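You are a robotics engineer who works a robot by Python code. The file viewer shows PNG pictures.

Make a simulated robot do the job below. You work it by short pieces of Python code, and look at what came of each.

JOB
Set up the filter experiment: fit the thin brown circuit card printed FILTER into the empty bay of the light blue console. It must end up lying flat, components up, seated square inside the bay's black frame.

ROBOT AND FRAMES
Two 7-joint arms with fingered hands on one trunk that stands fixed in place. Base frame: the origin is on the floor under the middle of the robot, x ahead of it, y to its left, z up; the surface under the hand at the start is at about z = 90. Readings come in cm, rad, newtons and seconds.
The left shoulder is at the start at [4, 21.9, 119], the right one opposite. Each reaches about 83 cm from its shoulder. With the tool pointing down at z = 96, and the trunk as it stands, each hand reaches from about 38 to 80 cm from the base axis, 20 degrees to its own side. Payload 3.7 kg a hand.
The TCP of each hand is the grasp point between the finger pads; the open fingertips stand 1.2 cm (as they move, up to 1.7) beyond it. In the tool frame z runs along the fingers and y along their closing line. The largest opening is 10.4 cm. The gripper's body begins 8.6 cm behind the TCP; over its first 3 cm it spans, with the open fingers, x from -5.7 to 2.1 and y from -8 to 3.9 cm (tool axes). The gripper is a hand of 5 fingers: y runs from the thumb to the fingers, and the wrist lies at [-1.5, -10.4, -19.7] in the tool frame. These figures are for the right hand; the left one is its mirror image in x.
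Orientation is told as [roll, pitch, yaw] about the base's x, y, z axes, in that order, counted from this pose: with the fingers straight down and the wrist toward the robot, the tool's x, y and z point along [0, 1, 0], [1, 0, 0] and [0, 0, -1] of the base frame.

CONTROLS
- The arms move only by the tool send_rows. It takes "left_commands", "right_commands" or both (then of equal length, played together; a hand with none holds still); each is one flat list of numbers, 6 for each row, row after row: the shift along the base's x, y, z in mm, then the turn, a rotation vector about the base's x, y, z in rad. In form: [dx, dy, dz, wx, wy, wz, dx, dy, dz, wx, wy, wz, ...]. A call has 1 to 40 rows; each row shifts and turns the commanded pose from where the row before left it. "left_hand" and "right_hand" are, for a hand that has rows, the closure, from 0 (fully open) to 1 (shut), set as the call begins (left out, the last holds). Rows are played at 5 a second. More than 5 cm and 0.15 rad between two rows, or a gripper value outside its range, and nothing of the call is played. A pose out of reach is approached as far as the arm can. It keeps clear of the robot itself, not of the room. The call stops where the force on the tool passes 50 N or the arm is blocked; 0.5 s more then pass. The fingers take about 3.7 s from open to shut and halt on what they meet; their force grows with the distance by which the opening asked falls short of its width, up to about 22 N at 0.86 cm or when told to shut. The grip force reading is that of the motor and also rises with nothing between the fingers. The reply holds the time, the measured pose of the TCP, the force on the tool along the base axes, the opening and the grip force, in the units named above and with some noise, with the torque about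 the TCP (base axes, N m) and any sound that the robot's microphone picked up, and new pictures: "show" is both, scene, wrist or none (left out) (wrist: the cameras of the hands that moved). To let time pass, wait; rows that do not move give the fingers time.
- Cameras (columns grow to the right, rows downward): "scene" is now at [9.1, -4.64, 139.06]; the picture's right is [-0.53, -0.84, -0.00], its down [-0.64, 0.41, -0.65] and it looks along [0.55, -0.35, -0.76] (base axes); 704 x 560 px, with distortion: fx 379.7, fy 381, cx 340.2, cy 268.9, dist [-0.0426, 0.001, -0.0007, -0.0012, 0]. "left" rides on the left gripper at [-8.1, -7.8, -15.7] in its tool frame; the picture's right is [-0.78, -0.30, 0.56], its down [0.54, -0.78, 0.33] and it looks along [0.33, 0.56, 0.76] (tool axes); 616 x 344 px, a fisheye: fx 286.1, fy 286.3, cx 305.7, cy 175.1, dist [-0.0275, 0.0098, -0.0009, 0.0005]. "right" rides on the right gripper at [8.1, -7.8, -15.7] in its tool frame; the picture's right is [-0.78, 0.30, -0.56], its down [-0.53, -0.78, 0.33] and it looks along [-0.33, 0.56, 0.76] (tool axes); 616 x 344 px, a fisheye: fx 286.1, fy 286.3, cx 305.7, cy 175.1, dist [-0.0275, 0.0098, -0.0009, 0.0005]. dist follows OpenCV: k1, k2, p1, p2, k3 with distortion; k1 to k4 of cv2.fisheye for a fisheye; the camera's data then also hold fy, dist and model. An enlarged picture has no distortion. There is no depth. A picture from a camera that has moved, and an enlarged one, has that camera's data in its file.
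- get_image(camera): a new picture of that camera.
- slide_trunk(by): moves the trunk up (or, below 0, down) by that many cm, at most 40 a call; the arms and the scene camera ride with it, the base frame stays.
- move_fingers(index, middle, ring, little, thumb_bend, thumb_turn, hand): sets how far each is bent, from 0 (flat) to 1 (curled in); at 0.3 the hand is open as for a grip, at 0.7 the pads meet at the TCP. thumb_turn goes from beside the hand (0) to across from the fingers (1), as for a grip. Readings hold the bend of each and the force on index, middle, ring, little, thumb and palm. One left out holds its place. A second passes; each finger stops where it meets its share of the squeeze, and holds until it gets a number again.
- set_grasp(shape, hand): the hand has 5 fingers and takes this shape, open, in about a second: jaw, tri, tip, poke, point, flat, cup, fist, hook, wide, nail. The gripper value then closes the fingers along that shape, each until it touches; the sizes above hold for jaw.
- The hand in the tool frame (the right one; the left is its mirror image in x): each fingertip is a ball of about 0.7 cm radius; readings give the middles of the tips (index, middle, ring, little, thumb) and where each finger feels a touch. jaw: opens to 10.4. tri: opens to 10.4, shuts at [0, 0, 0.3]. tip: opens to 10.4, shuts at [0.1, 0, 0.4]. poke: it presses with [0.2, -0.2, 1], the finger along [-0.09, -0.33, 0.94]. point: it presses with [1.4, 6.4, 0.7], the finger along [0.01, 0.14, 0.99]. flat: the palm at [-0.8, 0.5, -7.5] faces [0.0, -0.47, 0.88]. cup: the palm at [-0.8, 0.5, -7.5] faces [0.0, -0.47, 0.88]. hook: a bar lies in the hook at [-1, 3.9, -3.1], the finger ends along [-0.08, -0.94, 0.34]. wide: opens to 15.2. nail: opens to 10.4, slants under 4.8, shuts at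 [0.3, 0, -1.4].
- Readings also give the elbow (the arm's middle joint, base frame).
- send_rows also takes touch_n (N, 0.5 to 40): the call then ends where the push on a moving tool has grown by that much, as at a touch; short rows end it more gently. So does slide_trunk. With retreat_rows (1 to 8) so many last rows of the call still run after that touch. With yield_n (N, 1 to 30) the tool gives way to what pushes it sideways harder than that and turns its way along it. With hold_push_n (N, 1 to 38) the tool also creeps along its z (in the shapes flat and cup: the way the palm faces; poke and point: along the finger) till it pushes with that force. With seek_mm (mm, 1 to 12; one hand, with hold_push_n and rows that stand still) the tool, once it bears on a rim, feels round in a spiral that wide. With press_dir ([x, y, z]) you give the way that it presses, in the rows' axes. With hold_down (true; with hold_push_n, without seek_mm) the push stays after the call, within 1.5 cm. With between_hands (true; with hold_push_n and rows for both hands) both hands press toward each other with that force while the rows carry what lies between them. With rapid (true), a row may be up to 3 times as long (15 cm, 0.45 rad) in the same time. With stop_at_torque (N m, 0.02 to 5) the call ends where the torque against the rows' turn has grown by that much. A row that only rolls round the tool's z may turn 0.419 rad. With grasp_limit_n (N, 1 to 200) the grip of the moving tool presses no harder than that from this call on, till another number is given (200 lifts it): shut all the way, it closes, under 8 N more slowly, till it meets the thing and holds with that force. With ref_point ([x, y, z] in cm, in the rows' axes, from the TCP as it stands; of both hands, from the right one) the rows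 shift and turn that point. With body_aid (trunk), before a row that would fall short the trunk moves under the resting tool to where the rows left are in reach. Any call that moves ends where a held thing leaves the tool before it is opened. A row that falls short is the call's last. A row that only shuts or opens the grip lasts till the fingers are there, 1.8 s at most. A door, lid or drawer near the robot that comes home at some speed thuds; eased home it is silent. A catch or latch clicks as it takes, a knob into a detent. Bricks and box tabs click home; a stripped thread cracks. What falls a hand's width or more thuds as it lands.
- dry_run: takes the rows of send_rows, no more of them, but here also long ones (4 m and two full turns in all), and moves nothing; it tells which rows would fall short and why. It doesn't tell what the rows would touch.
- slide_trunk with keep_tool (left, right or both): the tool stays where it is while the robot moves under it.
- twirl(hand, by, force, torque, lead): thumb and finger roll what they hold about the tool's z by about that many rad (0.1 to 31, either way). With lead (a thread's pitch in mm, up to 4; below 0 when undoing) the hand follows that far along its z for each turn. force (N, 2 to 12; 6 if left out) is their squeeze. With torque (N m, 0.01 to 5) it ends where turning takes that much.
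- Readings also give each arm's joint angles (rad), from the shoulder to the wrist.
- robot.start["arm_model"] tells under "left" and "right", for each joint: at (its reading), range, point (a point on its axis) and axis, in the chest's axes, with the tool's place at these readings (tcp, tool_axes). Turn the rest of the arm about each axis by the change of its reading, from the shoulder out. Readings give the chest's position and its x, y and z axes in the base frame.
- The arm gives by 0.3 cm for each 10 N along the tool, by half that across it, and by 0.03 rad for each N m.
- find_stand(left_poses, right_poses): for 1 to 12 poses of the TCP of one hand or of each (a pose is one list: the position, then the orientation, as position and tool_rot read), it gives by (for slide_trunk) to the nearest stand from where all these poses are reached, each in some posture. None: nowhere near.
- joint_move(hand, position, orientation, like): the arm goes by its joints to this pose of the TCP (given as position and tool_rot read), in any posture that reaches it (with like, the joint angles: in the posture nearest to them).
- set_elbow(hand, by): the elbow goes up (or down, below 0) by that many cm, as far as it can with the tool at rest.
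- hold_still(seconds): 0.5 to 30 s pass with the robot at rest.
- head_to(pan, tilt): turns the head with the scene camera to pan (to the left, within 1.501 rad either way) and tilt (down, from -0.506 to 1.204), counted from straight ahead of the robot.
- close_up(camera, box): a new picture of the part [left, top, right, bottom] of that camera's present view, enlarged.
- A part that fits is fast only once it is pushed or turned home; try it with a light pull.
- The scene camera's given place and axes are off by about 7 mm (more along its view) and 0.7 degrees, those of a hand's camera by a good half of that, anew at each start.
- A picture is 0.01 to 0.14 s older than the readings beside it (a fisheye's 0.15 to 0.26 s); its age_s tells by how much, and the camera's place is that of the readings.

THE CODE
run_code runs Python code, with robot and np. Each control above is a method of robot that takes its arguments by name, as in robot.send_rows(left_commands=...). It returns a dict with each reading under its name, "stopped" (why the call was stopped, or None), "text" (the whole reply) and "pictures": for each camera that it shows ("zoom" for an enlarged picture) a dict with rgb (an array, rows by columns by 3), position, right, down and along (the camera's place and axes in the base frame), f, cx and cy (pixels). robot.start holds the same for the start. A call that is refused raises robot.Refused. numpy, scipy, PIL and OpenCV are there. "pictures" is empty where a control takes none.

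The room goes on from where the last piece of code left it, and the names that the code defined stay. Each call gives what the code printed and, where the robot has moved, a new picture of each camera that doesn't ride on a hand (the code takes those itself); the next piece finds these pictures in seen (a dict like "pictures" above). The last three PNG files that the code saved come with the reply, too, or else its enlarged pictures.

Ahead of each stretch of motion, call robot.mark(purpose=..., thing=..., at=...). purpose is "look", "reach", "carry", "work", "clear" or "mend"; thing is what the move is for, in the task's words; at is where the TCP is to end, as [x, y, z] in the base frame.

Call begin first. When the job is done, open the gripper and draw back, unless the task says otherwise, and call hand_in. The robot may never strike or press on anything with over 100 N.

Request:
begin()

```text
The code runs in /workdir/runs/start0.
time: 0.0
left_position: [42.68, -1.35, 122.34]
left_tool_rot: [0.001, 0.0, 0.0]
left_force: [-0.2, 0.3, 0.6]
left_ft_torque: [-0.01, -0.01, 0.01]
left_gripper_width: 10.37
left_grip_force: 0.0
left_shape: jaw
left_bend: [0.3, 0.3, 0.3, 0.3, 0.3, 0.97]
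left_finger forces: [0.1, 0.1, 0.0, 0.0, 0.0, 0.0]
left_fingertips: [[-0.6, 5.81, 0.27], [1.17, 5.89, 0.34], [2.77, 6.07, 0.0], [4.23, 5.75, -1.95], [0.0, -5.87, 0.16]]
left_joint angles: [2.222, 0.291, -1.522, 1.742, 1.585, -1.618, 1.45]
left_elbow: [28.64, 29.23, 137.84]
right_position: [22.16, -28.62, 125.03]
right_tool_rot: [0.0, -0.001, -0.003]
right_force: [0.4, 0.1, 0.6]
right_ft_torque: [0.0, 0.05, -0.02]
right_gripper_width: 10.38
right_grip_force: 0.2
right_shape: jaw
right_bend: [0.3, 0.3, 0.3, 0.3, 0.3, 0.97]
right_finger forces: [0.0, 0.2, 0.0, 0.0, 0.1, 0.1]
right_fingertips: [[0.6, 5.77, 0.28], [-1.12, 5.86, 0.37], [-2.77, 5.79, 0.03], [-4.28, 5.75, -1.89], [-0.02, -5.92, 0.19]]
right_joint angles: [0.513, 1.874, 0.679, 2.318, -0.979, 1.73, -2.218]
right_elbow: [-0.01, -51.89, 129.15]
trunk travel left (down, up): [-42.6, 4.5]
chest position: [0.16, -0.24, 118.86]
chest axes: [[1.0, -0.0002, -0.0008], [0.0002, 1.0, 0.0015], [0.0008, -0.0015, 1.0]]
head pan, tilt: [-0.564, 0.864]
at 0 s; pictures: scene
```

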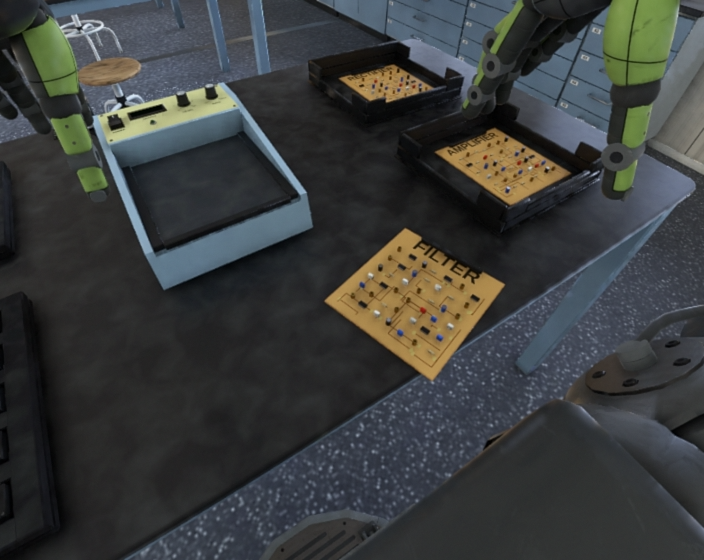

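```python
import cv2, json
from PIL import Image
s=robot.start
print(s.keys())
p=s['pictures']['scene']
print({k:v for k,v in p.items() if k!='rgb'})
print(s['arm_model'])
a=robot.close_up(camera='scene',box=[300,200,530,400])
b=robot.close_up(camera='scene',box=[80,70,330,300])
print({k:v for k,v in a['pictures']['zoom'].items() if k!='rgb'}, a['pictures']['zoom']['rgb'].shape)
print(a['text'])
```

```text
dict_keys(['stopped', 'text', 'time', 'left_position', 'left_tool_rot', 'left_force', 'left_ft_torque', 'left_gripper_width', 'left_grip_force', 'left_shape', 'left_bend', 'left_finger forces', 'left_fingertips', 'left_joint angles', 'left_elbow', 'right_position', 'right_tool_rot', 'right_force', 'right_ft_torque', 'right_gripper_width', 'right_grip_force', 'right_shape', 'right_bend', 'right_finger forces', 'right_fingertips', 'right_joint angles', 'right_elbow', 'trunk travel left (down, up)', 'chest position', 'chest axes', 'head pan, tilt', 'pictures', 'arm_model'])
{'position': array([  9.1 ,  -4.64, 139.06]), 'right': array([-0.5347, -0.845 , -0.0009]), 'down': array([-0.6429,  0.4075, -0.6486]), 'along': array([ 0.5485, -0.3462, -0.7611]), 'f': 379.7, 'cx': 340.2, 'cy': 268.9, 'fy': 381.0, 'dist': array([-0.0426,  0.001 , -0.0007, -0.0012,  0.    ]), 'model': 'radial', 'age_s': 0.037}
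{'left': {'at': [2.2218, 0.29234, -1.5221, 1.74254, 1.58441, -1.61879, 1.45107], 'range': [[-1.15192, 2.96706], [-0.40143, 2.56563], [-2.56563, 2.56563], [0.03491, 2.51327], [-2.86234, 2.86234], [-2.00713, 2.00713], [-3.00197, 3.00197]], 'point': [[3.91, 15.25, 0.04], [3.91, 22.1, 0.03], [11.15, 24.85, 5.55], [28.46, 29.36, 18.87], [30.65, 20.31, 21.14], [31.97, 0.57, 23.37], [35.28, 0.56, 18.98]], 'axis': [[0.0, -1.0, 0.0015], [-0.6066, 0.0012, 0.795], [-0.7613, -0.2891, -0.5804], [0.617, -0.0478, -0.7855], [-0.0663, 0.9915, -0.1124], [-0.7925, -0.1208, -0.5978], [-0.6024, 0.0018, 0.7982]], 'slides': [False, False, False, False, False, False, False], 'tcp': [42.43, -0.98, 3.66], 'tool_axes': [[0.0, 1.0, -0.0022], [1.0, 0.0, 0.0007], [0.0007, -0.0022, -1.0]]}, 'right': {'at': [0.51313, 1.87518, 0.67841, 2.3185, -0.97878, 1.72927, -2.21866], 'range': [[-1.15192, 2.96706], [-0.40143, 2.56563], [-2.56563, 2.56563], [0.03491, 2.51327], [-2.86234, 2.86234], [-2.00713, 2.00713], [-3.00197, 3.00197]], 'point': [[3.91, -14.88, 0.08], [3.91, -21.73, 0.1], [2.51, -30.81, 2.59], [0.0, -51.6, 10.23], [3.89, -45.36, 16.38], [11.48, -29.69, 26.02], [14.8, -29.7, 21.63]], 'axis': [[0.0, -1.0, 0.0015], [-0.8708, -0.0008, -0.4916], [-0.1473, -0.9536, 0.2624], [-0.9116, 0.2338, 0.338], [0.3815, 0.7873, 0.4843], [-0.6356, 0.6039, -0.481], [0.6025, -0.0015, -0.7982]], 'slides': [False, False, False, False, False, False, False], 'tcp': [21.94, -28.22, 6.3], 'tool_axes': [[0.0013, 1.0, -0.0009], [1.0, -0.0013, 0.0008], [0.0008, -0.0009, -1.0]]}}
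{'position': array([  9.1 ,  -4.64, 139.06]), 'right': array([-0.5347, -0.845 , -0.0009]), 'down': array([-0.6429,  0.4075, -0.6486]), 'along': array([ 0.5485, -0.3462, -0.7611]), 'f': 1055.1, 'cx': 139.2, 'cy': 193.1, 'age_s': 0.037} (563, 704, 3)
2.78 times; it has an f, cx and cy of its own
at 0 s; pictures: 002_zoom.png, 003_zoom.png
```

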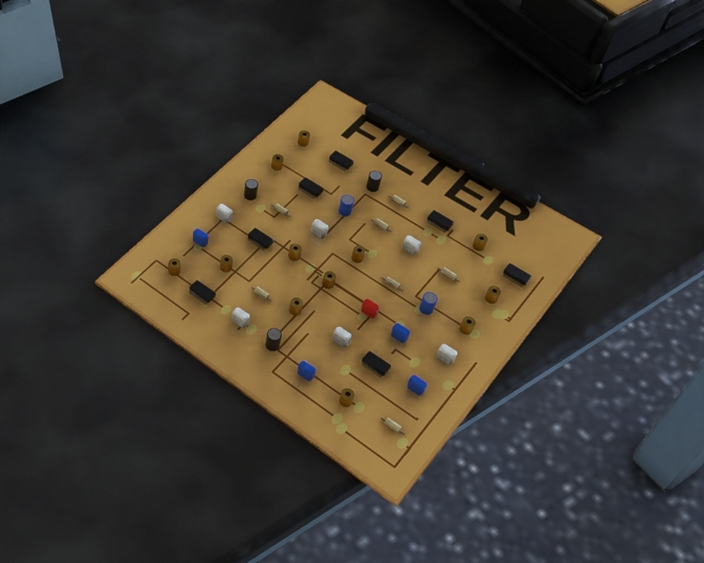

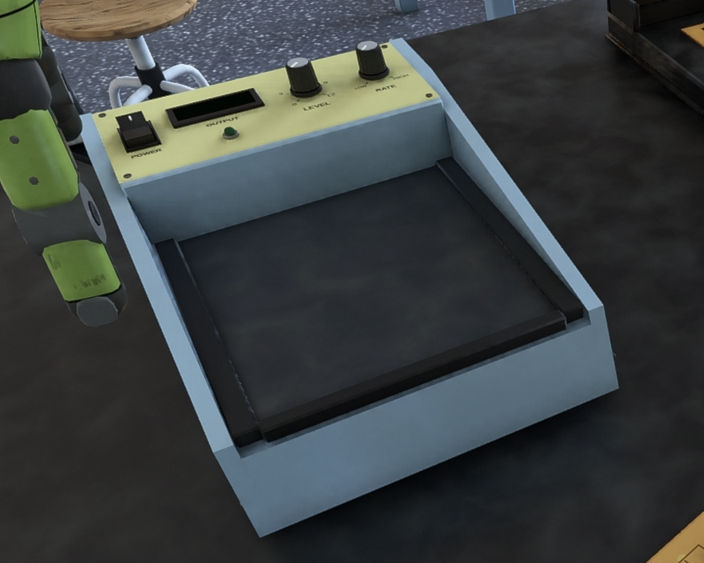

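```python
def save(r,name,cam='zoom',gain=1.0,gamma=1.0):
    im=r['pictures'][cam]['rgb'].astype(float)/255
    im=np.clip(gain*im**gamma,0,1)
    Image.fromarray((im*255).astype(np.uint8)).save(name)
z1=robot.close_up(camera='scene',box=[395,215,515,310]); save(z1,'z1.png',gamma=0.6)
r=robot.get_image(camera='right'); save(r,'r.png','right',gamma=0.7)
l=robot.get_image(camera='left'); save(l,'l.png','left',gamma=0.7)
for q,c in((z1,'zoom'),(r,'right'),(l,'left')): print({k:v for k,v in q['pictures'][c].items() if k!='rgb'})
```

```text
{'position': array([  9.1 ,  -4.64, 139.06]), 'right': array([-0.5347, -0.845 , -0.0009]), 'down': array([-0.6429,  0.4075, -0.6486]), 'along': array([ 0.5485, -0.3462, -0.7611]), 'f': 2191.7, 'cx': -316.9, 'cy': 318.5, 'age_s': 0.037}
{'position': array([ 14.37, -20.47, 140.62]), 'right': array([ 0.2953, -0.7775,  0.5554]), 'down': array([-0.7781, -0.5329, -0.3324]), 'along': array([ 0.5544, -0.334 , -0.7623]), 'f': 286.1, 'cx': 305.7, 'cy': 175.1, 'fy': 286.3, 'dist': array([-0.0275,  0.0098, -0.0009,  0.0005]), 'model': 'fisheye', 'age_s': 0.227}
{'position': array([ 34.93,  -9.42, 138.18]), 'right': array([-0.2975, -0.7754, -0.5571]), 'down': array([-0.7771,  0.5357, -0.3305]), 'along': array([ 0.5547,  0.3346, -0.7618]), 'f': 286.1, 'cx': 305.7, 'cy': 175.1, 'fy': 286.3, 'dist': array([-0.0275,  0.0098, -0.0009,  0.0005]), 'model': 'fisheye', 'age_s': 0.211}
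at 0 s; pictures: z1.png, r.png, l.png
```

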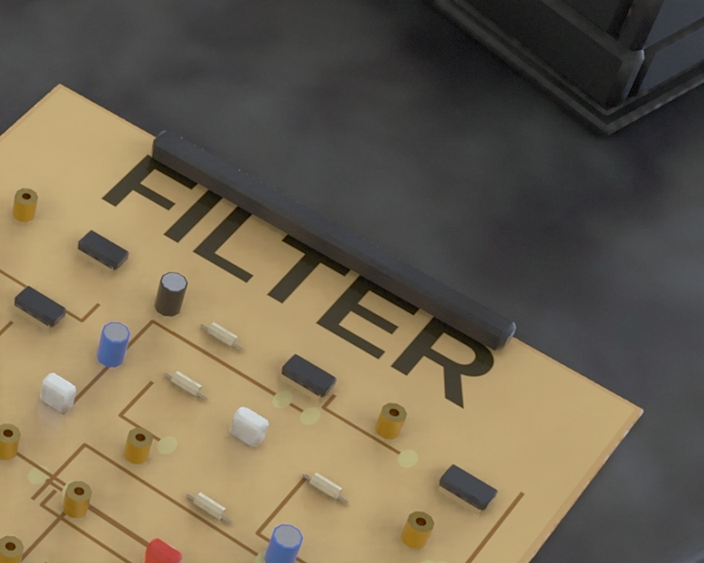

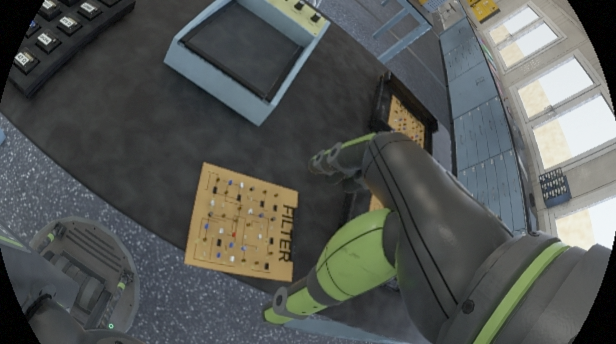

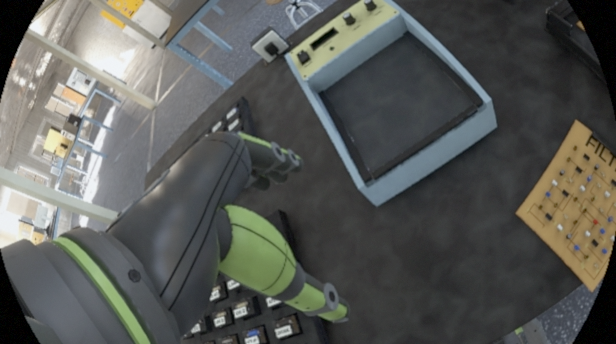

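```python
r1=robot.close_up(camera='right',box=[160,145,320,295]); save(r1,'r1.png',gamma=0.7)
r2=robot.close_up(camera='right',box=[155,0,345,135]); save(r2,'r2.png',gamma=0.6)
l1=robot.close_up(camera='left',box=[275,0,510,215]); save(l1,'l1.png',gamma=0.6)
for q in(r1,r2,l1): print({k:v for k,v in q['pictures']['zoom'].items() if k!='rgb'},q['pictures']['zoom']['rgb'].shape)
```

```text
{'position': array([ 14.37, -20.47, 140.62]), 'right': array([ 0.2953, -0.7775,  0.5554]), 'down': array([-0.7781, -0.5329, -0.3324]), 'along': array([ 0.5544, -0.334 , -0.7623]), 'f': 932.0, 'cx': 565.8, 'cy': 129.5, 'age_s': 0.227} (616, 616, 3)
{'position': array([ 14.37, -20.47, 140.62]), 'right': array([ 0.2953, -0.7775,  0.5554]), 'down': array([-0.7781, -0.5329, -0.3324]), 'along': array([ 0.5544, -0.334 , -0.7623]), 'f': 717.4, 'cx': 500.5, 'cy': 649.3, 'age_s': 0.227} (616, 616, 3)
{'position': array([ 34.93,  -9.42, 138.18]), 'right': array([-0.2975, -0.7754, -0.5571]), 'down': array([-0.7771,  0.5357, -0.3305]), 'along': array([ 0.5547,  0.3346, -0.7618]), 'f': 512.2, 'cx': 64.0, 'cy': 499.7, 'age_s': 0.211} (616, 616, 3)
at 0 s; pictures: r1.png, r2.png, l1.png
```

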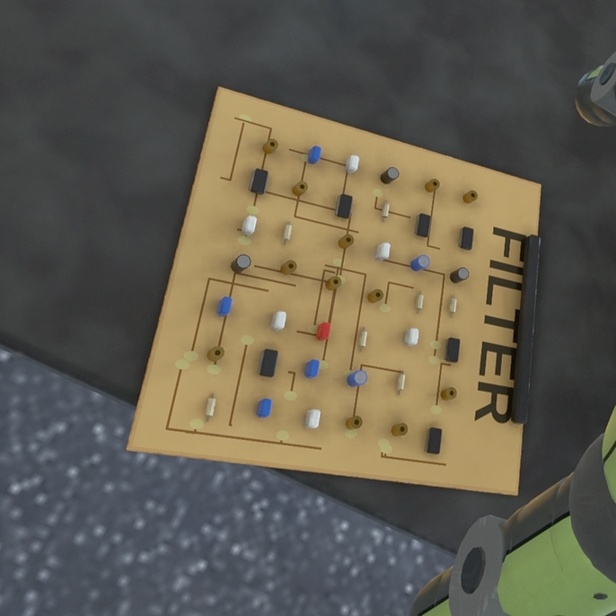

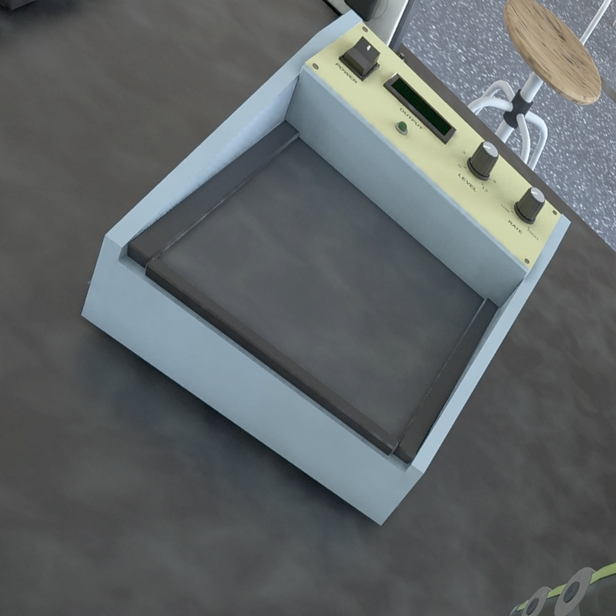

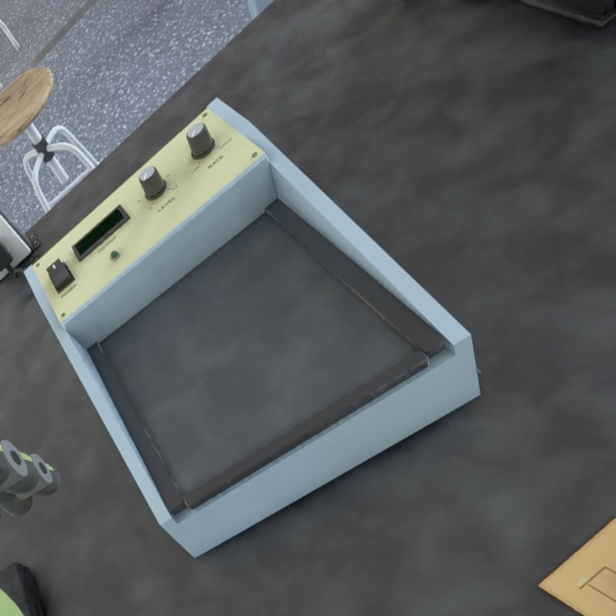

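```python
from scipy.spatial.transform import Rotation as Rot
from scipy.optimize import least_squares
np.set_printoptions(precision=2,suppress=True,linewidth=150)
def cam(q,c='zoom'): return q['pictures'][c]
def axes(c):
    M=np.array([c['right'],c['down'],c['along']]).T
    U,_,V=np.linalg.svd(M); return U@V
def ray(c,uv):
    uv=np.array(uv,float)
    K=np.array([[c['f'],0,c['cx']],[0,c.get('fy',c['f']),c['cy']],[0,0,1]])
    if c.get('model')=='fisheye': n=cv2.fisheye.undistortPoints(uv.reshape(1,1,2),K,np.array(c['dist'])).ravel()
    elif 'dist' in c: n=cv2.undistortPoints(uv.reshape(1,1,2),K,np.array(c['dist'])).ravel()
    else: n=(uv-K[:2,2])/c['f']
    d=axes(c)@np.r_[n,1]; return np.array(c['position'],float),d/np.linalg.norm(d)
def proj(c,P):
    P=np.atleast_2d(np.array(P,float)); X=(P-c['position'])@axes(c)
    K=np.array([[c['f'],0,c['cx']],[0,c.get('fy',c['f']),c['cy']],[0,0,1]])
    if c.get('model')=='fisheye': return cv2.fisheye.projectPoints(X.reshape(-1,1,3),np.zeros(3),np.zeros(3),K,np.array(c['dist']))[0].reshape(-1,2)
    return cv2.projectPoints(X,np.zeros(3),np.zeros(3),K,np.array(c.get('dist',np.zeros(5))))[0].reshape(-1,2)
def onz(c,uv,z):
    o,d=ray(c,uv); return o+d*(z-o[2])/d[2]
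def tri(obs):
    A=np.zeros((3,3));B=np.zeros(3);rs=[ray(c,uv) for c,uv in obs]
    for o,d in rs:
        M=np.eye(3)-np.outer(d,d);A+=M;B+=M@o
    P=np.linalg.solve(A,B)
    return P,[round(float(np.linalg.norm(np.cross(P-o,d))),2) for o,d in rs]
l2=robot.close_up(camera='left',box=[505,110,616,300]); save(l2,'l2.png',gamma=0.7)
A_,B_,R1,R2,L1,L2=[cam(q) for q in (a,b,r1,r2,l1,l2)]
pts={
'c_TL':[(A_,(320,80)),(R1,(541,184))],
'c_TR':[(A_,(602,237)),(R1,(518,495))],
'c_BR':[(A_,(398,503)),(R1,(128,450))],
'c_BL':[(A_,(95,283)),(R1,(219,87)),(L1,(539,585))],
'fl_bot':[(B_,(261,537)),(R2,(82,315)),(L1,(195,558))],
'fr_bot':[(B_,(619,387)),(R2,(381,525)),(L1,(480,394))],
'fl_top':[(B_,(216,454)),(R2,(105,235)),(L1,(162,526))],
'fr_top':[(B_,(604,306)),(R2,(423,473)),(L1,(471,334))],
'sc1':[(B_,(127,176)),(R2,(315,66)),(L1,(63,315))],
'sc2':[(B_,(429,96)),(R2,(527,261)),(L1,(254,155))],
'sc3':[(B_,(385,46)),(R2,(554,213)),(L1,(205,115))],
'sc4':[(B_,(102,115)),(R2,(365,29)),(L1,(38,265))],
'bay_bl':[(B_,(176,239)),(R2,(299,133)),(L1,(99,343))],
'bay_br':[(B_,(437,162)),(R2,(485,298)),(L1,(266,209))],
'bar_l':[(B_,(262,432)),(R2,(146,266)),(L1,(188,503))],
'bar_r':[(B_,(566,320)),(R2,(392,448)),(L1,(429,360))],
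}
for k,v in pts.items(): print(k,*tri(v))
```

```text
c_TL [ 45.88 -42.09  90.61] [0.04, 0.04]
c_TR [ 27.1  -48.15  90.  ] [0.14, 0.14]
c_BR [ 21.06 -27.34  89.26] [0.0, 0.0]
c_BL [ 40.52 -21.16  88.89] [0.46, 0.43, 0.81]
fl_bot [54.44 -0.27 91.15] [0.43, 0.67, 0.69]
fr_bot [ 54.58 -27.12  90.85] [0.63, 0.42, 0.89]
fl_top [55.65 -0.36 98.15] [0.38, 0.6, 0.59]
fr_top [ 56.1  -27.13  97.59] [0.64, 0.34, 0.82]
sc1 [ 79.54  -2.4  103.95] [0.56, 0.74, 0.61]
sc2 [ 80.68 -25.08 103.19] [0.73, 0.47, 0.88]
sc3 [ 90.08 -24.96 103.64] [0.8, 0.55, 0.91]
sc4 [ 89.01  -2.54 104.26] [0.6, 0.75, 0.62]
bay_bl [78.04 -3.47 99.24] [0.52, 0.69, 0.62]
bay_br [ 78.94 -24.03  98.57] [0.72, 0.51, 0.83]
bar_l [56.38 -3.19 97.66] [0.52, 0.68, 0.54]
bar_r [ 55.94 -24.    97.87] [0.6, 0.32, 0.8]
at 0 s; pictures: l2.png
```

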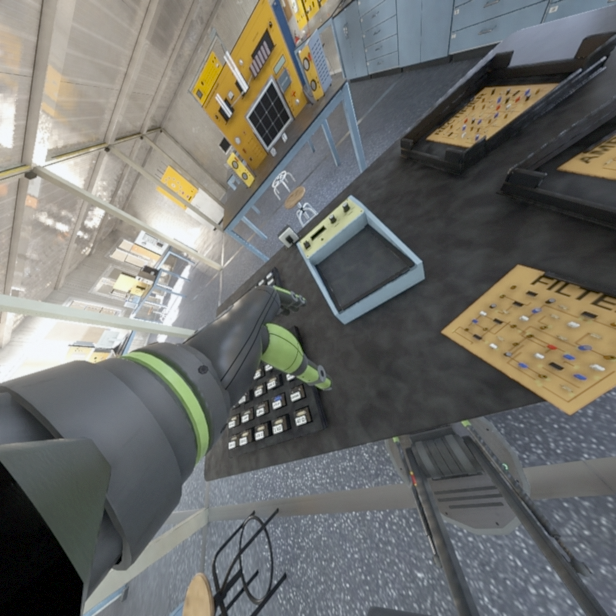

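```python
s1=robot.close_up(camera='scene',box=[125,205,242,298]); save(s1,'s1.png',gamma=0.5)
s2=robot.close_up(camera='scene',box=[215,150,332,243]); save(s2,'s2.png',gamma=0.5)
s3=robot.close_up(camera='scene',box=[380,300,497,393]); save(s3,'s3.png',gamma=0.7)
```

```text
at 0 s; pictures: s1.png, s2.png, s3.png
```

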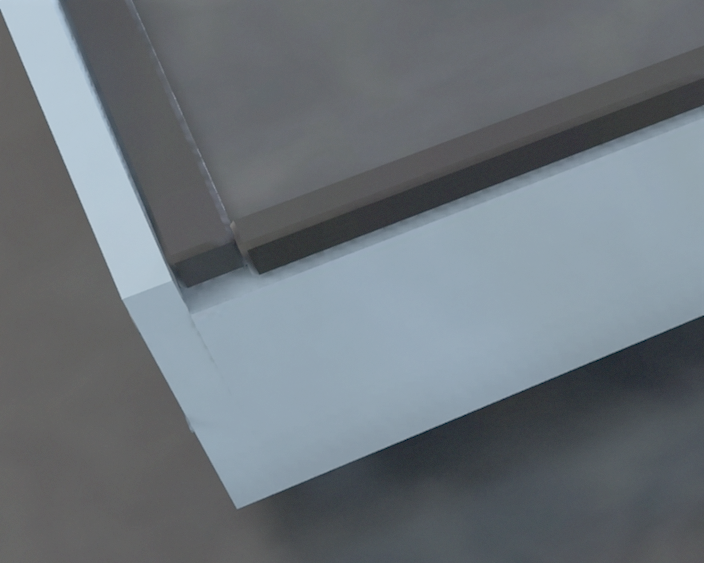

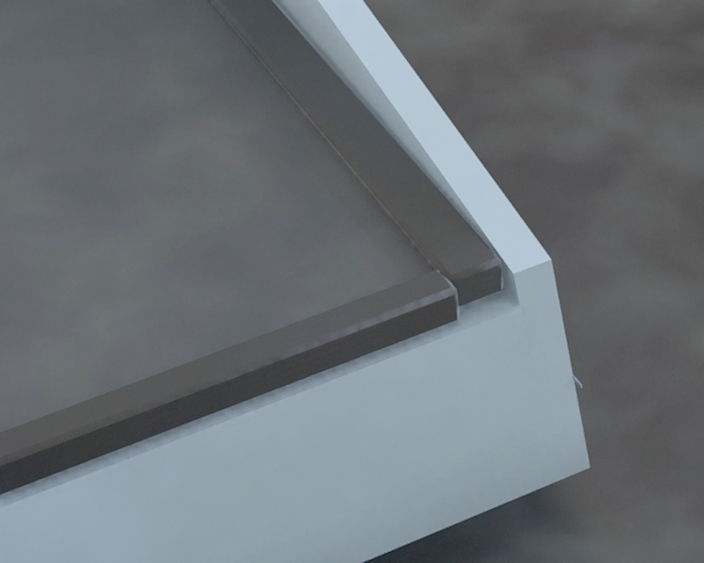

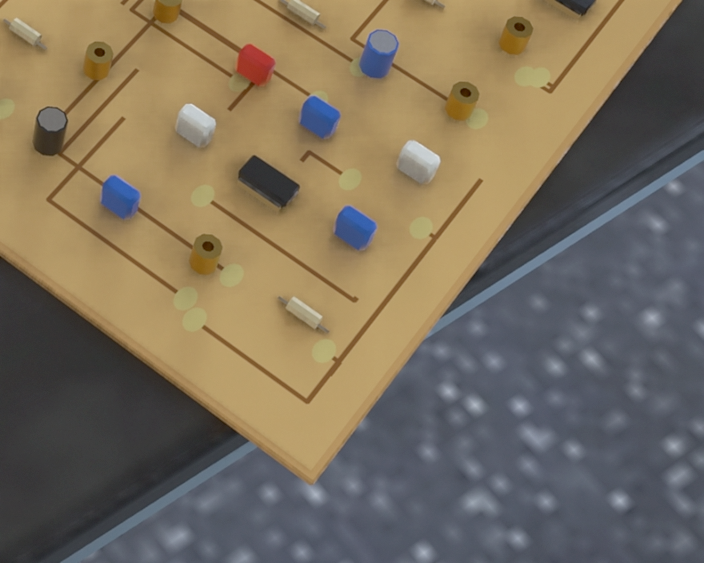

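```python
S1,S2,S3,Z1=[cam(q) for q in (s1,s2,s3,z1)]
SC=robot.start['pictures']['scene']; RC=cam(r,'right'); LC=cam(l,'left')
def which(c):
    return int(np.argmin([np.linalg.norm(c['position']-q['position']) for q in (SC,RC,LC)]))
def corr(c,e):
    d=dict(c); M=axes(c); d['position']=c['position']+M@e[:3]
    M=M@Rot.from_rotvec(e[3:]).as_matrix(); d['right'],d['down'],d['along']=M.T
    return d
pts['c_TL']+= [(L2,(518,264))]; pts['c_BR']+=[(L2,(570,415))]
def model(g):
    cx,cy,cz,ca,cw,cd, ox,oy,oa, W,zb,xt,zt, sx1,sw,sz1,sx2,sz2, bx,bw,bz, fx,fw,fz=g
    def T(x,y,a,u,v,z): return np.array([x+u*np.cos(a)-v*np.sin(a),y+u*np.sin(a)+v*np.cos(a),z])
    C=lambda u,v:T(cx,cy,ca,u*cd/2,v*cw/2,cz); O=lambda u,v,z:T(ox,oy,oa,u,v,z)
    return dict(c_TL=C(1,1),c_TR=C(1,-1),c_BR=C(-1,-1),c_BL=C(-1,1),fl_bot=O(0,W/2,zb),fr_bot=O(0,-W/2,zb),fl_top=O(xt,W/2,zt),fr_top=O(xt,-W/2,zt),
      sc1=O(sx1,sw/2,sz1),sc2=O(sx1,-sw/2,sz1),sc3=O(sx2,-sw/2,sz2),sc4=O(sx2,sw/2,sz2),bay_bl=O(bx,bw/2,bz),bay_br=O(bx,-bw/2,bz),bar_l=O(fx,fw/2,fz),bar_r=O(fx,-fw/2,fz))
g0=np.array([33,-35,90.2,-1.3,20,21.6, 54.5,-13.7,0, 26.8,91,0,98, 25,22.5,103,35,104, 24,20.6,98, 1,20.6,97.7])
def res(x):
    E=x[:18].reshape(3,6); m=model(x[18:]); out=[]
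    for k,v in pts.items():
        for c,uv in v: out+=list((proj(corr(c,E[which(c)]),m[k])[0]-uv)/1.0)
    for i,(sp,sr) in enumerate([(0.5,0.008),(0.25,0.0045),(0.25,0.0045)]): out+=list(E[i,:3]/sp)+list(E[i,3:]/sr)
    return np.array(out)
sol=least_squares(res,np.r_[np.zeros(18),g0]); E=sol.x[:18].reshape(3,6)
print(sol.cost, E[:,:3], np.degrees(E[:,3:]))
sd=np.sqrt(np.diag(np.linalg.inv(sol.jac.T@sol.jac)))
for n,v,s_ in zip('cx,cy,cz,ca,cw,cd,ox,oy,oa,W,zb,xt,zt,sx1,sw,sz1,sx2,sz2,bx,bw,bz,fx,fw,fz'.split(','),sol.x[18:],sd[18:]): print(n,round(v,3),round(s_,3))
m=model(sol.x[18:])
for k in m: print(k,m[k])
print(np.round(sol.fun,1))
zt=sol.x[20]-0.25
for c,uv in [(S3,(60,550)),(S3,(700,138)),(SC,(120,556)),(SC,(690,193)),(R1,(0,343)),(R1,(450,549)),(L2,(207,480)),(L2,(540,402))]:
    print(onz(corr(c,E[which(c)]),uv,zt))
```

```text
26.867287188972487 [[-0.45  0.63  0.64]
 [-0.11 -0.04 -0.19]
 [ 0.12 -0.23 -0.16]] [[-0.13 -0.08 -0.41]
 [ 0.13 -0.21  0.3 ]
 [ 0.18  0.06 -0.31]]
cx 34.263 0.281
cy -34.871 0.363
cz 88.083 0.768
ca -1.28 0.003
cw 20.538 0.301
cd 22.591 0.335
ox 55.355 0.526
oy -13.46 0.212
oa -0.0 0.003
W 27.43 0.401
zb 89.665 0.753
xt 1.483 0.095
zt 96.572 0.653
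sx1 27.682 0.539
sw 23.714 0.38
sz1 101.643 0.642
sx2 38.288 0.728
sz2 101.687 0.657
bx 25.776 0.512
bw 21.45 0.346
bz 96.906 0.71
fx 1.729 0.137
fw 21.382 0.317
fz 96.507 0.655
c_TL [ 47.34 -42.74  88.08]
c_TR [ 27.67 -48.64  88.08]
c_BR [ 21.18 -27.    88.08]
c_BL [ 40.86 -21.1   88.08]
fl_bot [55.36  0.26 89.67]
fr_bot [ 55.35 -27.17  89.67]
fl_top [56.84  0.25 96.57]
fr_top [ 56.83 -27.18  96.57]
sc1 [ 83.04  -1.61 101.64]
sc2 [ 83.03 -25.33 101.64]
sc3 [ 93.64 -25.33 101.69]
sc4 [ 93.65  -1.62 101.69]
bay_bl [81.14 -2.75 96.91]
bay_br [ 81.13 -24.2   96.91]
bar_l [57.09 -2.77 96.51]
bar_r [ 57.08 -24.15  96.51]
[ 0.2 -0.1 -0.   0.3 -0.2  0.4 -0.9 -0.5  0.1 -0.5  0.1  1.8 -0.2  0.1  0.5 -0.8  0.8 -1.3 -0.4 -0.3  0.3 -0.6  0.  -0.1 -0.6 -0.5  0.2 -0.7 -0.2
  0.7 -0.4 -0.4  0.3 -0.  -0.8 -0.7 -0.4  0.6 -0.7 -1.  -0.2 -0.  -0.3  0.4  0.4  1.   0.5  0.3  0.3  0.2  0.3 -0.3  0.1 -0.5 -0.1  0.1  0.3 -0.4
 -0.3  0.3  0.6 -0.4  0.1 -0.2 -0.1  0.3 -0.5  0.  -0.1 -0.   0.1 -0.1 -0.6  0.4 -0.7 -0.3 -0.3 -0.1  0.6 -0.3  0.2  0.8  1.6  1.   0.9 -1.   0.6
  2.9 -1.  -1.   1.2  1.3 -1.1 -1.2 -0.9  1.3  1.3 -0.3 -0.2 -0.9 -0.4 -0.2 -0.7  0.5 -0.8  1.2  0.5 -0.9 -0.6  0.7  0.2 -1.2]
[ 23.09 -21.02  87.83]
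[ 23.13 -42.02  87.83]
[23.43 14.91 87.83]
[  23.12 -104.31   87.83]
[ 23.21 -19.26  87.83]
[ 23.31 -45.63  87.83]
[24.01 89.11 87.83]
[ 23.48 -25.22  87.83]
at 0 s; pictures: none, as the robot has not moved
```

```python
R0=np.array([[0,1,0],[1,0,0],[0,0,-1.]]).T
def rpy2R(rpy): return Rot.from_euler('xyz',rpy).as_matrix()@R0
def R2rpy(R): return Rot.from_matrix(R@R0.T).as_euler('xyz')
def sideR(yaw,pitch=0,roll=0):
    # thumb on top, fingers below; pitch>0: tool z points down
    B=np.array([[0,-1,0],[0,0,-1],[1,0,0.]]).T
    return Rot.from_euler('xyz',[roll,pitch,yaw],degrees=True).as_matrix()@B
def sideR2(yaw,pitch=0):
    B=np.array([[0,1,0],[0,0,1],[1,0,0.]]).T
    return Rot.from_euler('xyz',[0,pitch,yaw],degrees=True).as_matrix()@B
import warnings; warnings.filterwarnings('ignore')
q=robot.find_stand(right_poses=[[20,-35,89.5]+list(R2rpy(sideR(20,5)))])
print(q)
def rect(c,x0,x1,y0,y1,z,s=20):
    xs=np.arange(x1,x0,-1/s); ys=np.arange(y1,y0,-1/s)
    X,Y=np.meshgrid(xs,ys,indexing='ij'); uv=proj(c,np.c_[X.ravel(),Y.ravel(),np.full(X.size,z)]).reshape(*X.shape,2).astype(np.float32)
    return cv2.remap(c['rgb'],uv[...,0],uv[...,1],cv2.INTER_LINEAR)
H=cv2.getPerspectiveTransform(np.float32([(541,184),(518,495),(128,450),(219,87)]),np.float32([(30,30),(630,30),(630,690),(30,690)]))
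Image.fromarray(cv2.warpPerspective(R1['rgb'],H,(660,720))).save('card.png')
t1=robot.close_up(camera='scene',box=[385,85,615,245]); save(t1,'t1.png',gamma=0.55)
t2=robot.close_up(camera='right',box=[250,110,500,344]); save(t2,'t2.png',gamma=0.6)
```

```text
{'stopped': None, 'text': 'by: 0.0', 'by': 0.0, 'pictures': {}}
at 0 s; pictures: scene, card.png, t1.png, t2.png
```

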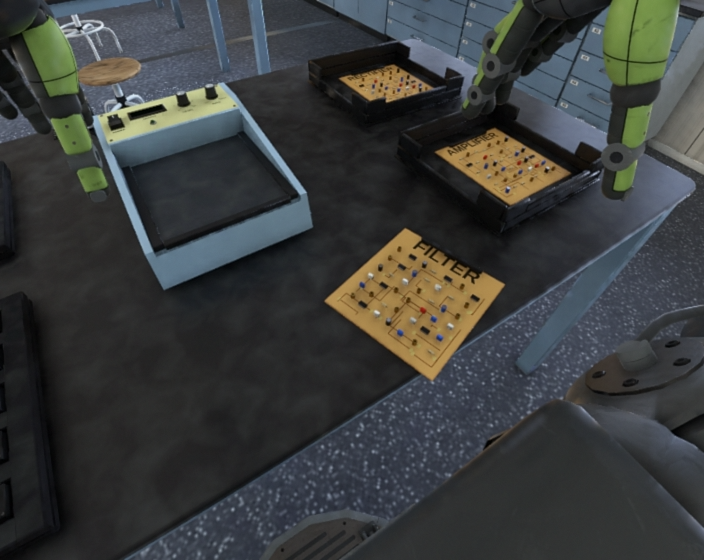

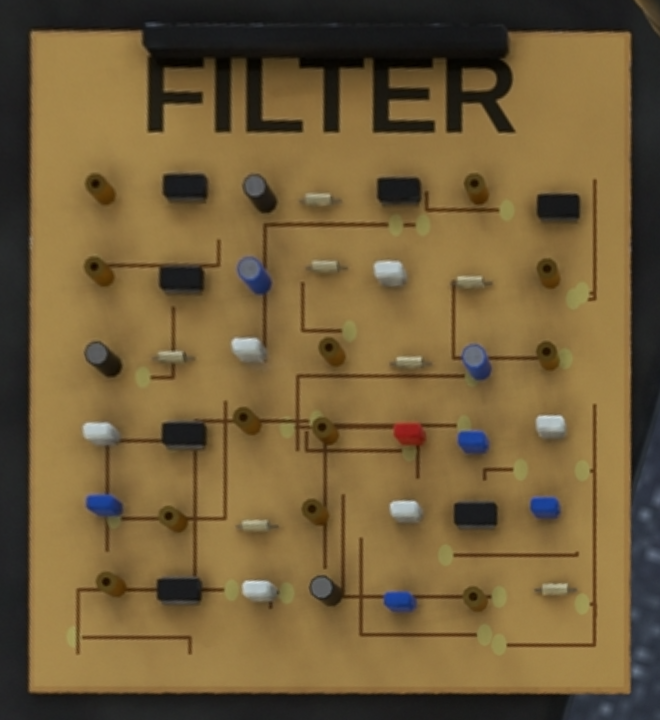

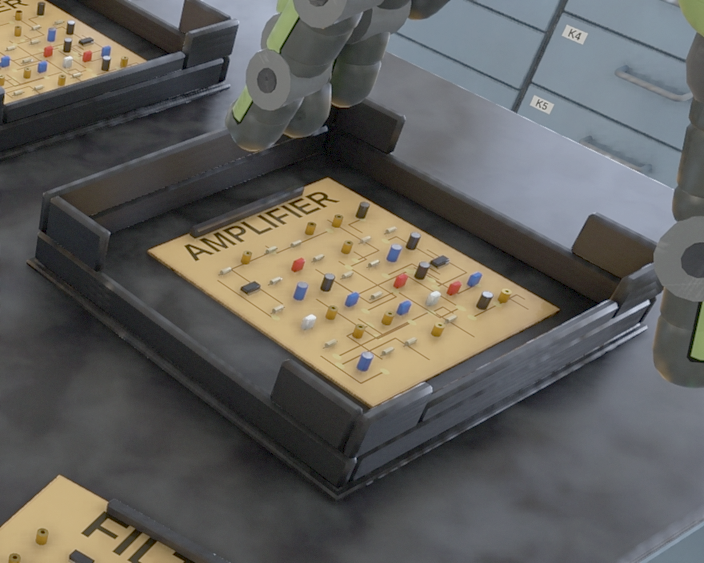

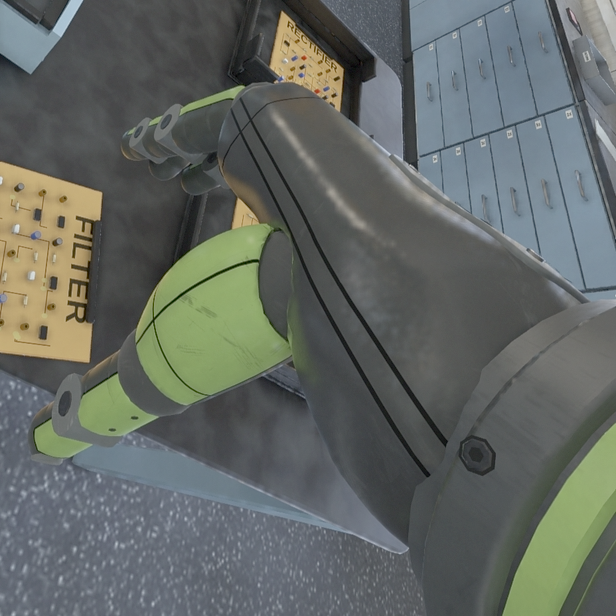

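```python
import time
t0=time.time()
def fs(hand,p,R):
    try: return robot.find_stand(**{hand+'_poses':[list(map(float,p))+list(map(float,R2rpy(R)))]})['by']
    except robot.Refused as e: return str(e)
for y in (-17,-25,-35,-42):
    print('R',y,[(yaw,fs('right',[20,y,89],sideR(yaw,0))) for yaw in (-40,-20,0,20,40,60)])
for y in (-17,-27):
    print('L',y,[(yaw,fs('left',[20,y,89],sideR(yaw,0))) for yaw in (-75,-55,-35)])
print('place R',[(yaw,fs('right',[52,-13.5,97.5],sideR(yaw,0))) for yaw in (-20,0,20,40,70)])
print('place L',[(yaw,fs('left',[52,-15,97.5],sideR(yaw,0))) for yaw in (-20,0,20)])
print(time.time()-t0)
```

```text
R -17 [(-40, None), (-20, None), (0, None), (20, None), (40, None), (60, 0.0)]
R -25 [(-40, None), (-20, None), (0, None), (20, None), (40, 0.0), (60, 0.0)]
R -35 [(-40, None), (-20, None), (0, 0.0), (20, 0.0), (40, 0.0), (60, 0.0)]
R -42 [(-40, None), (-20, 0.0), (0, 0.0), (20, 0.0), (40, 0.0), (60, 0.0)]
L -17 [(-75, 0.0), (-55, None), (-35, None)]
L -27 [(-75, 0.0), (-55, None), (-35, None)]
place R [(-20, 0.0), (0, 0.0), (20, 0.0), (40, 0.0), (70, 0.0)]
place L [(-20, 0.0), (0, 0.0), (20, None)]
6.69666051864624
at 0 s; pictures: scene
```

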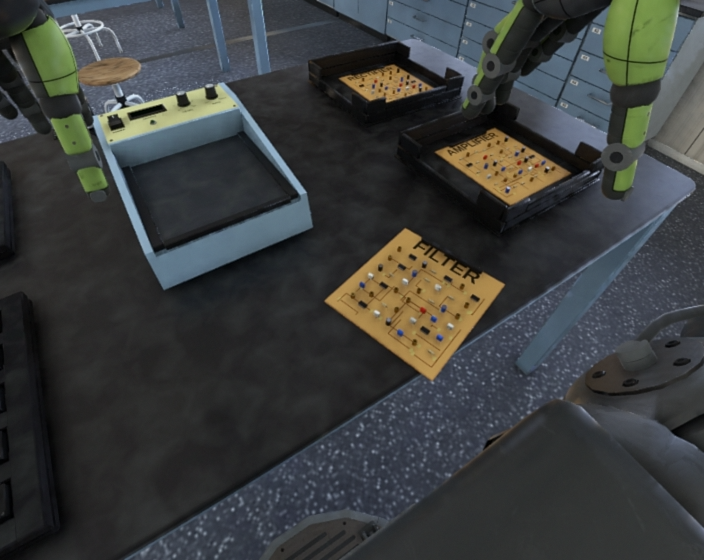

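```python
def downR(yaw,pitch=0,roll=0): return rpy2R(np.radians([roll,pitch,yaw]))
def longrows(p,R,wps):
    rows=[]
    for p2,R2 in wps:
        rows+=list((np.array(p2,float)-p)*10)+list(Rot.from_matrix(R2@R.T).as_rotvec()); p,R=np.array(p2,float),R2
    return [float(v) for v in rows]
def slerp(Ra,Rb,t): return Rot.from_rotvec(t*Rot.from_matrix(Rb@Ra.T).as_rotvec()).as_matrix()@Ra
P=np.array(robot.start['right_position']); Rr=rpy2R(robot.start['right_tool_rot'])
half=Rot.from_rotvec(np.pi/2*np.array([1,0,-1])/2**.5).as_matrix()@downR(0)
tail=[([16,-40,103],half),([14,-39,90],sideR(10)),([20.5,-38,89],sideR(10)),([25,-36,104],sideR(10)),([50,-13.5,104],sideR(10)),([52,-13.5,97.5],sideR(10))]
for name,w in dict(top=[([37,-44,88],downR(17)),([38.5,-38,88],downR(90)),([28,-40,100],downR(0))],
   left=[([42.5,-33,88],downR(-73)),([32,-29,88],downR(0)),([28,-33,96],downR(0))],
   toprev=[([30,-38,108],downR(-80)),([37,-44,88],downR(-163)),([38.5,-38,88],downR(-90)),([30,-40,98],downR(-90))]).items():
    q=robot.dry_run(right_commands=longrows(P,Rr,w+tail)); print(name,q['text'])
print(q.keys())
```

```text
top right hand would fall short: row 1, 4, 5, 7, 8, 9 (row 1: joint 7 at its end (1 is at the shoulder); short by 3.2 cm and 0.017 rad; another posture of the arm reaches the last pose; with body_aid the robot looks for a place from which the rows are in reach)
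right fingertips at the last pose, as now bent (base frame): [[52.3, -13.9, 91.8], [52.1, -12.2, 91.7], [51.4, -10.6, 91.7], [49.3, -9.5, 91.9], [52.1, -13.3, 103.5]]
left right hand would fall short: row 1, 2, 3, 4, 5, 6, 7, 8, 9 (row 1: joint 4 at its end (1 is at the shoulder); short by 33.8 cm and 1.012 rad; another posture of the arm reaches the last pose; with body_aid the robot looks for a place from which the rows are in reach)
right fingertips at the last pose, as now bent (base frame): [[52.3, -13.9, 91.8], [52.1, -12.2, 91.7], [51.4, -10.6, 91.7], [49.3, -9.5, 91.9], [52.1, -13.3, 103.5]]
toprev right hand would fall short: row 1, 5, 6, 7, 8, 9, 10 (row 1: joint 4 at its end (1 is at the shoulder); short by 11.6 cm and 0.768 rad; another posture of the arm reaches the last pose; with body_aid the robot looks for a place from which the rows are in reach)
right fingertips at the last pose, as now bent (base frame): [[52.3, -13.9, 91.8], [52.1, -12.2, 91.7], [51.4, -10.6, 91.7], [49.3, -9.5, 91.9], [52.1, -13.3, 103.5]]
dict_keys(['stopped', 'text', 'right hand would fall short', 'right fingertips at the last pose, as now bent (base frame)', 'pictures'])
at 0 s; pictures: scene
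```

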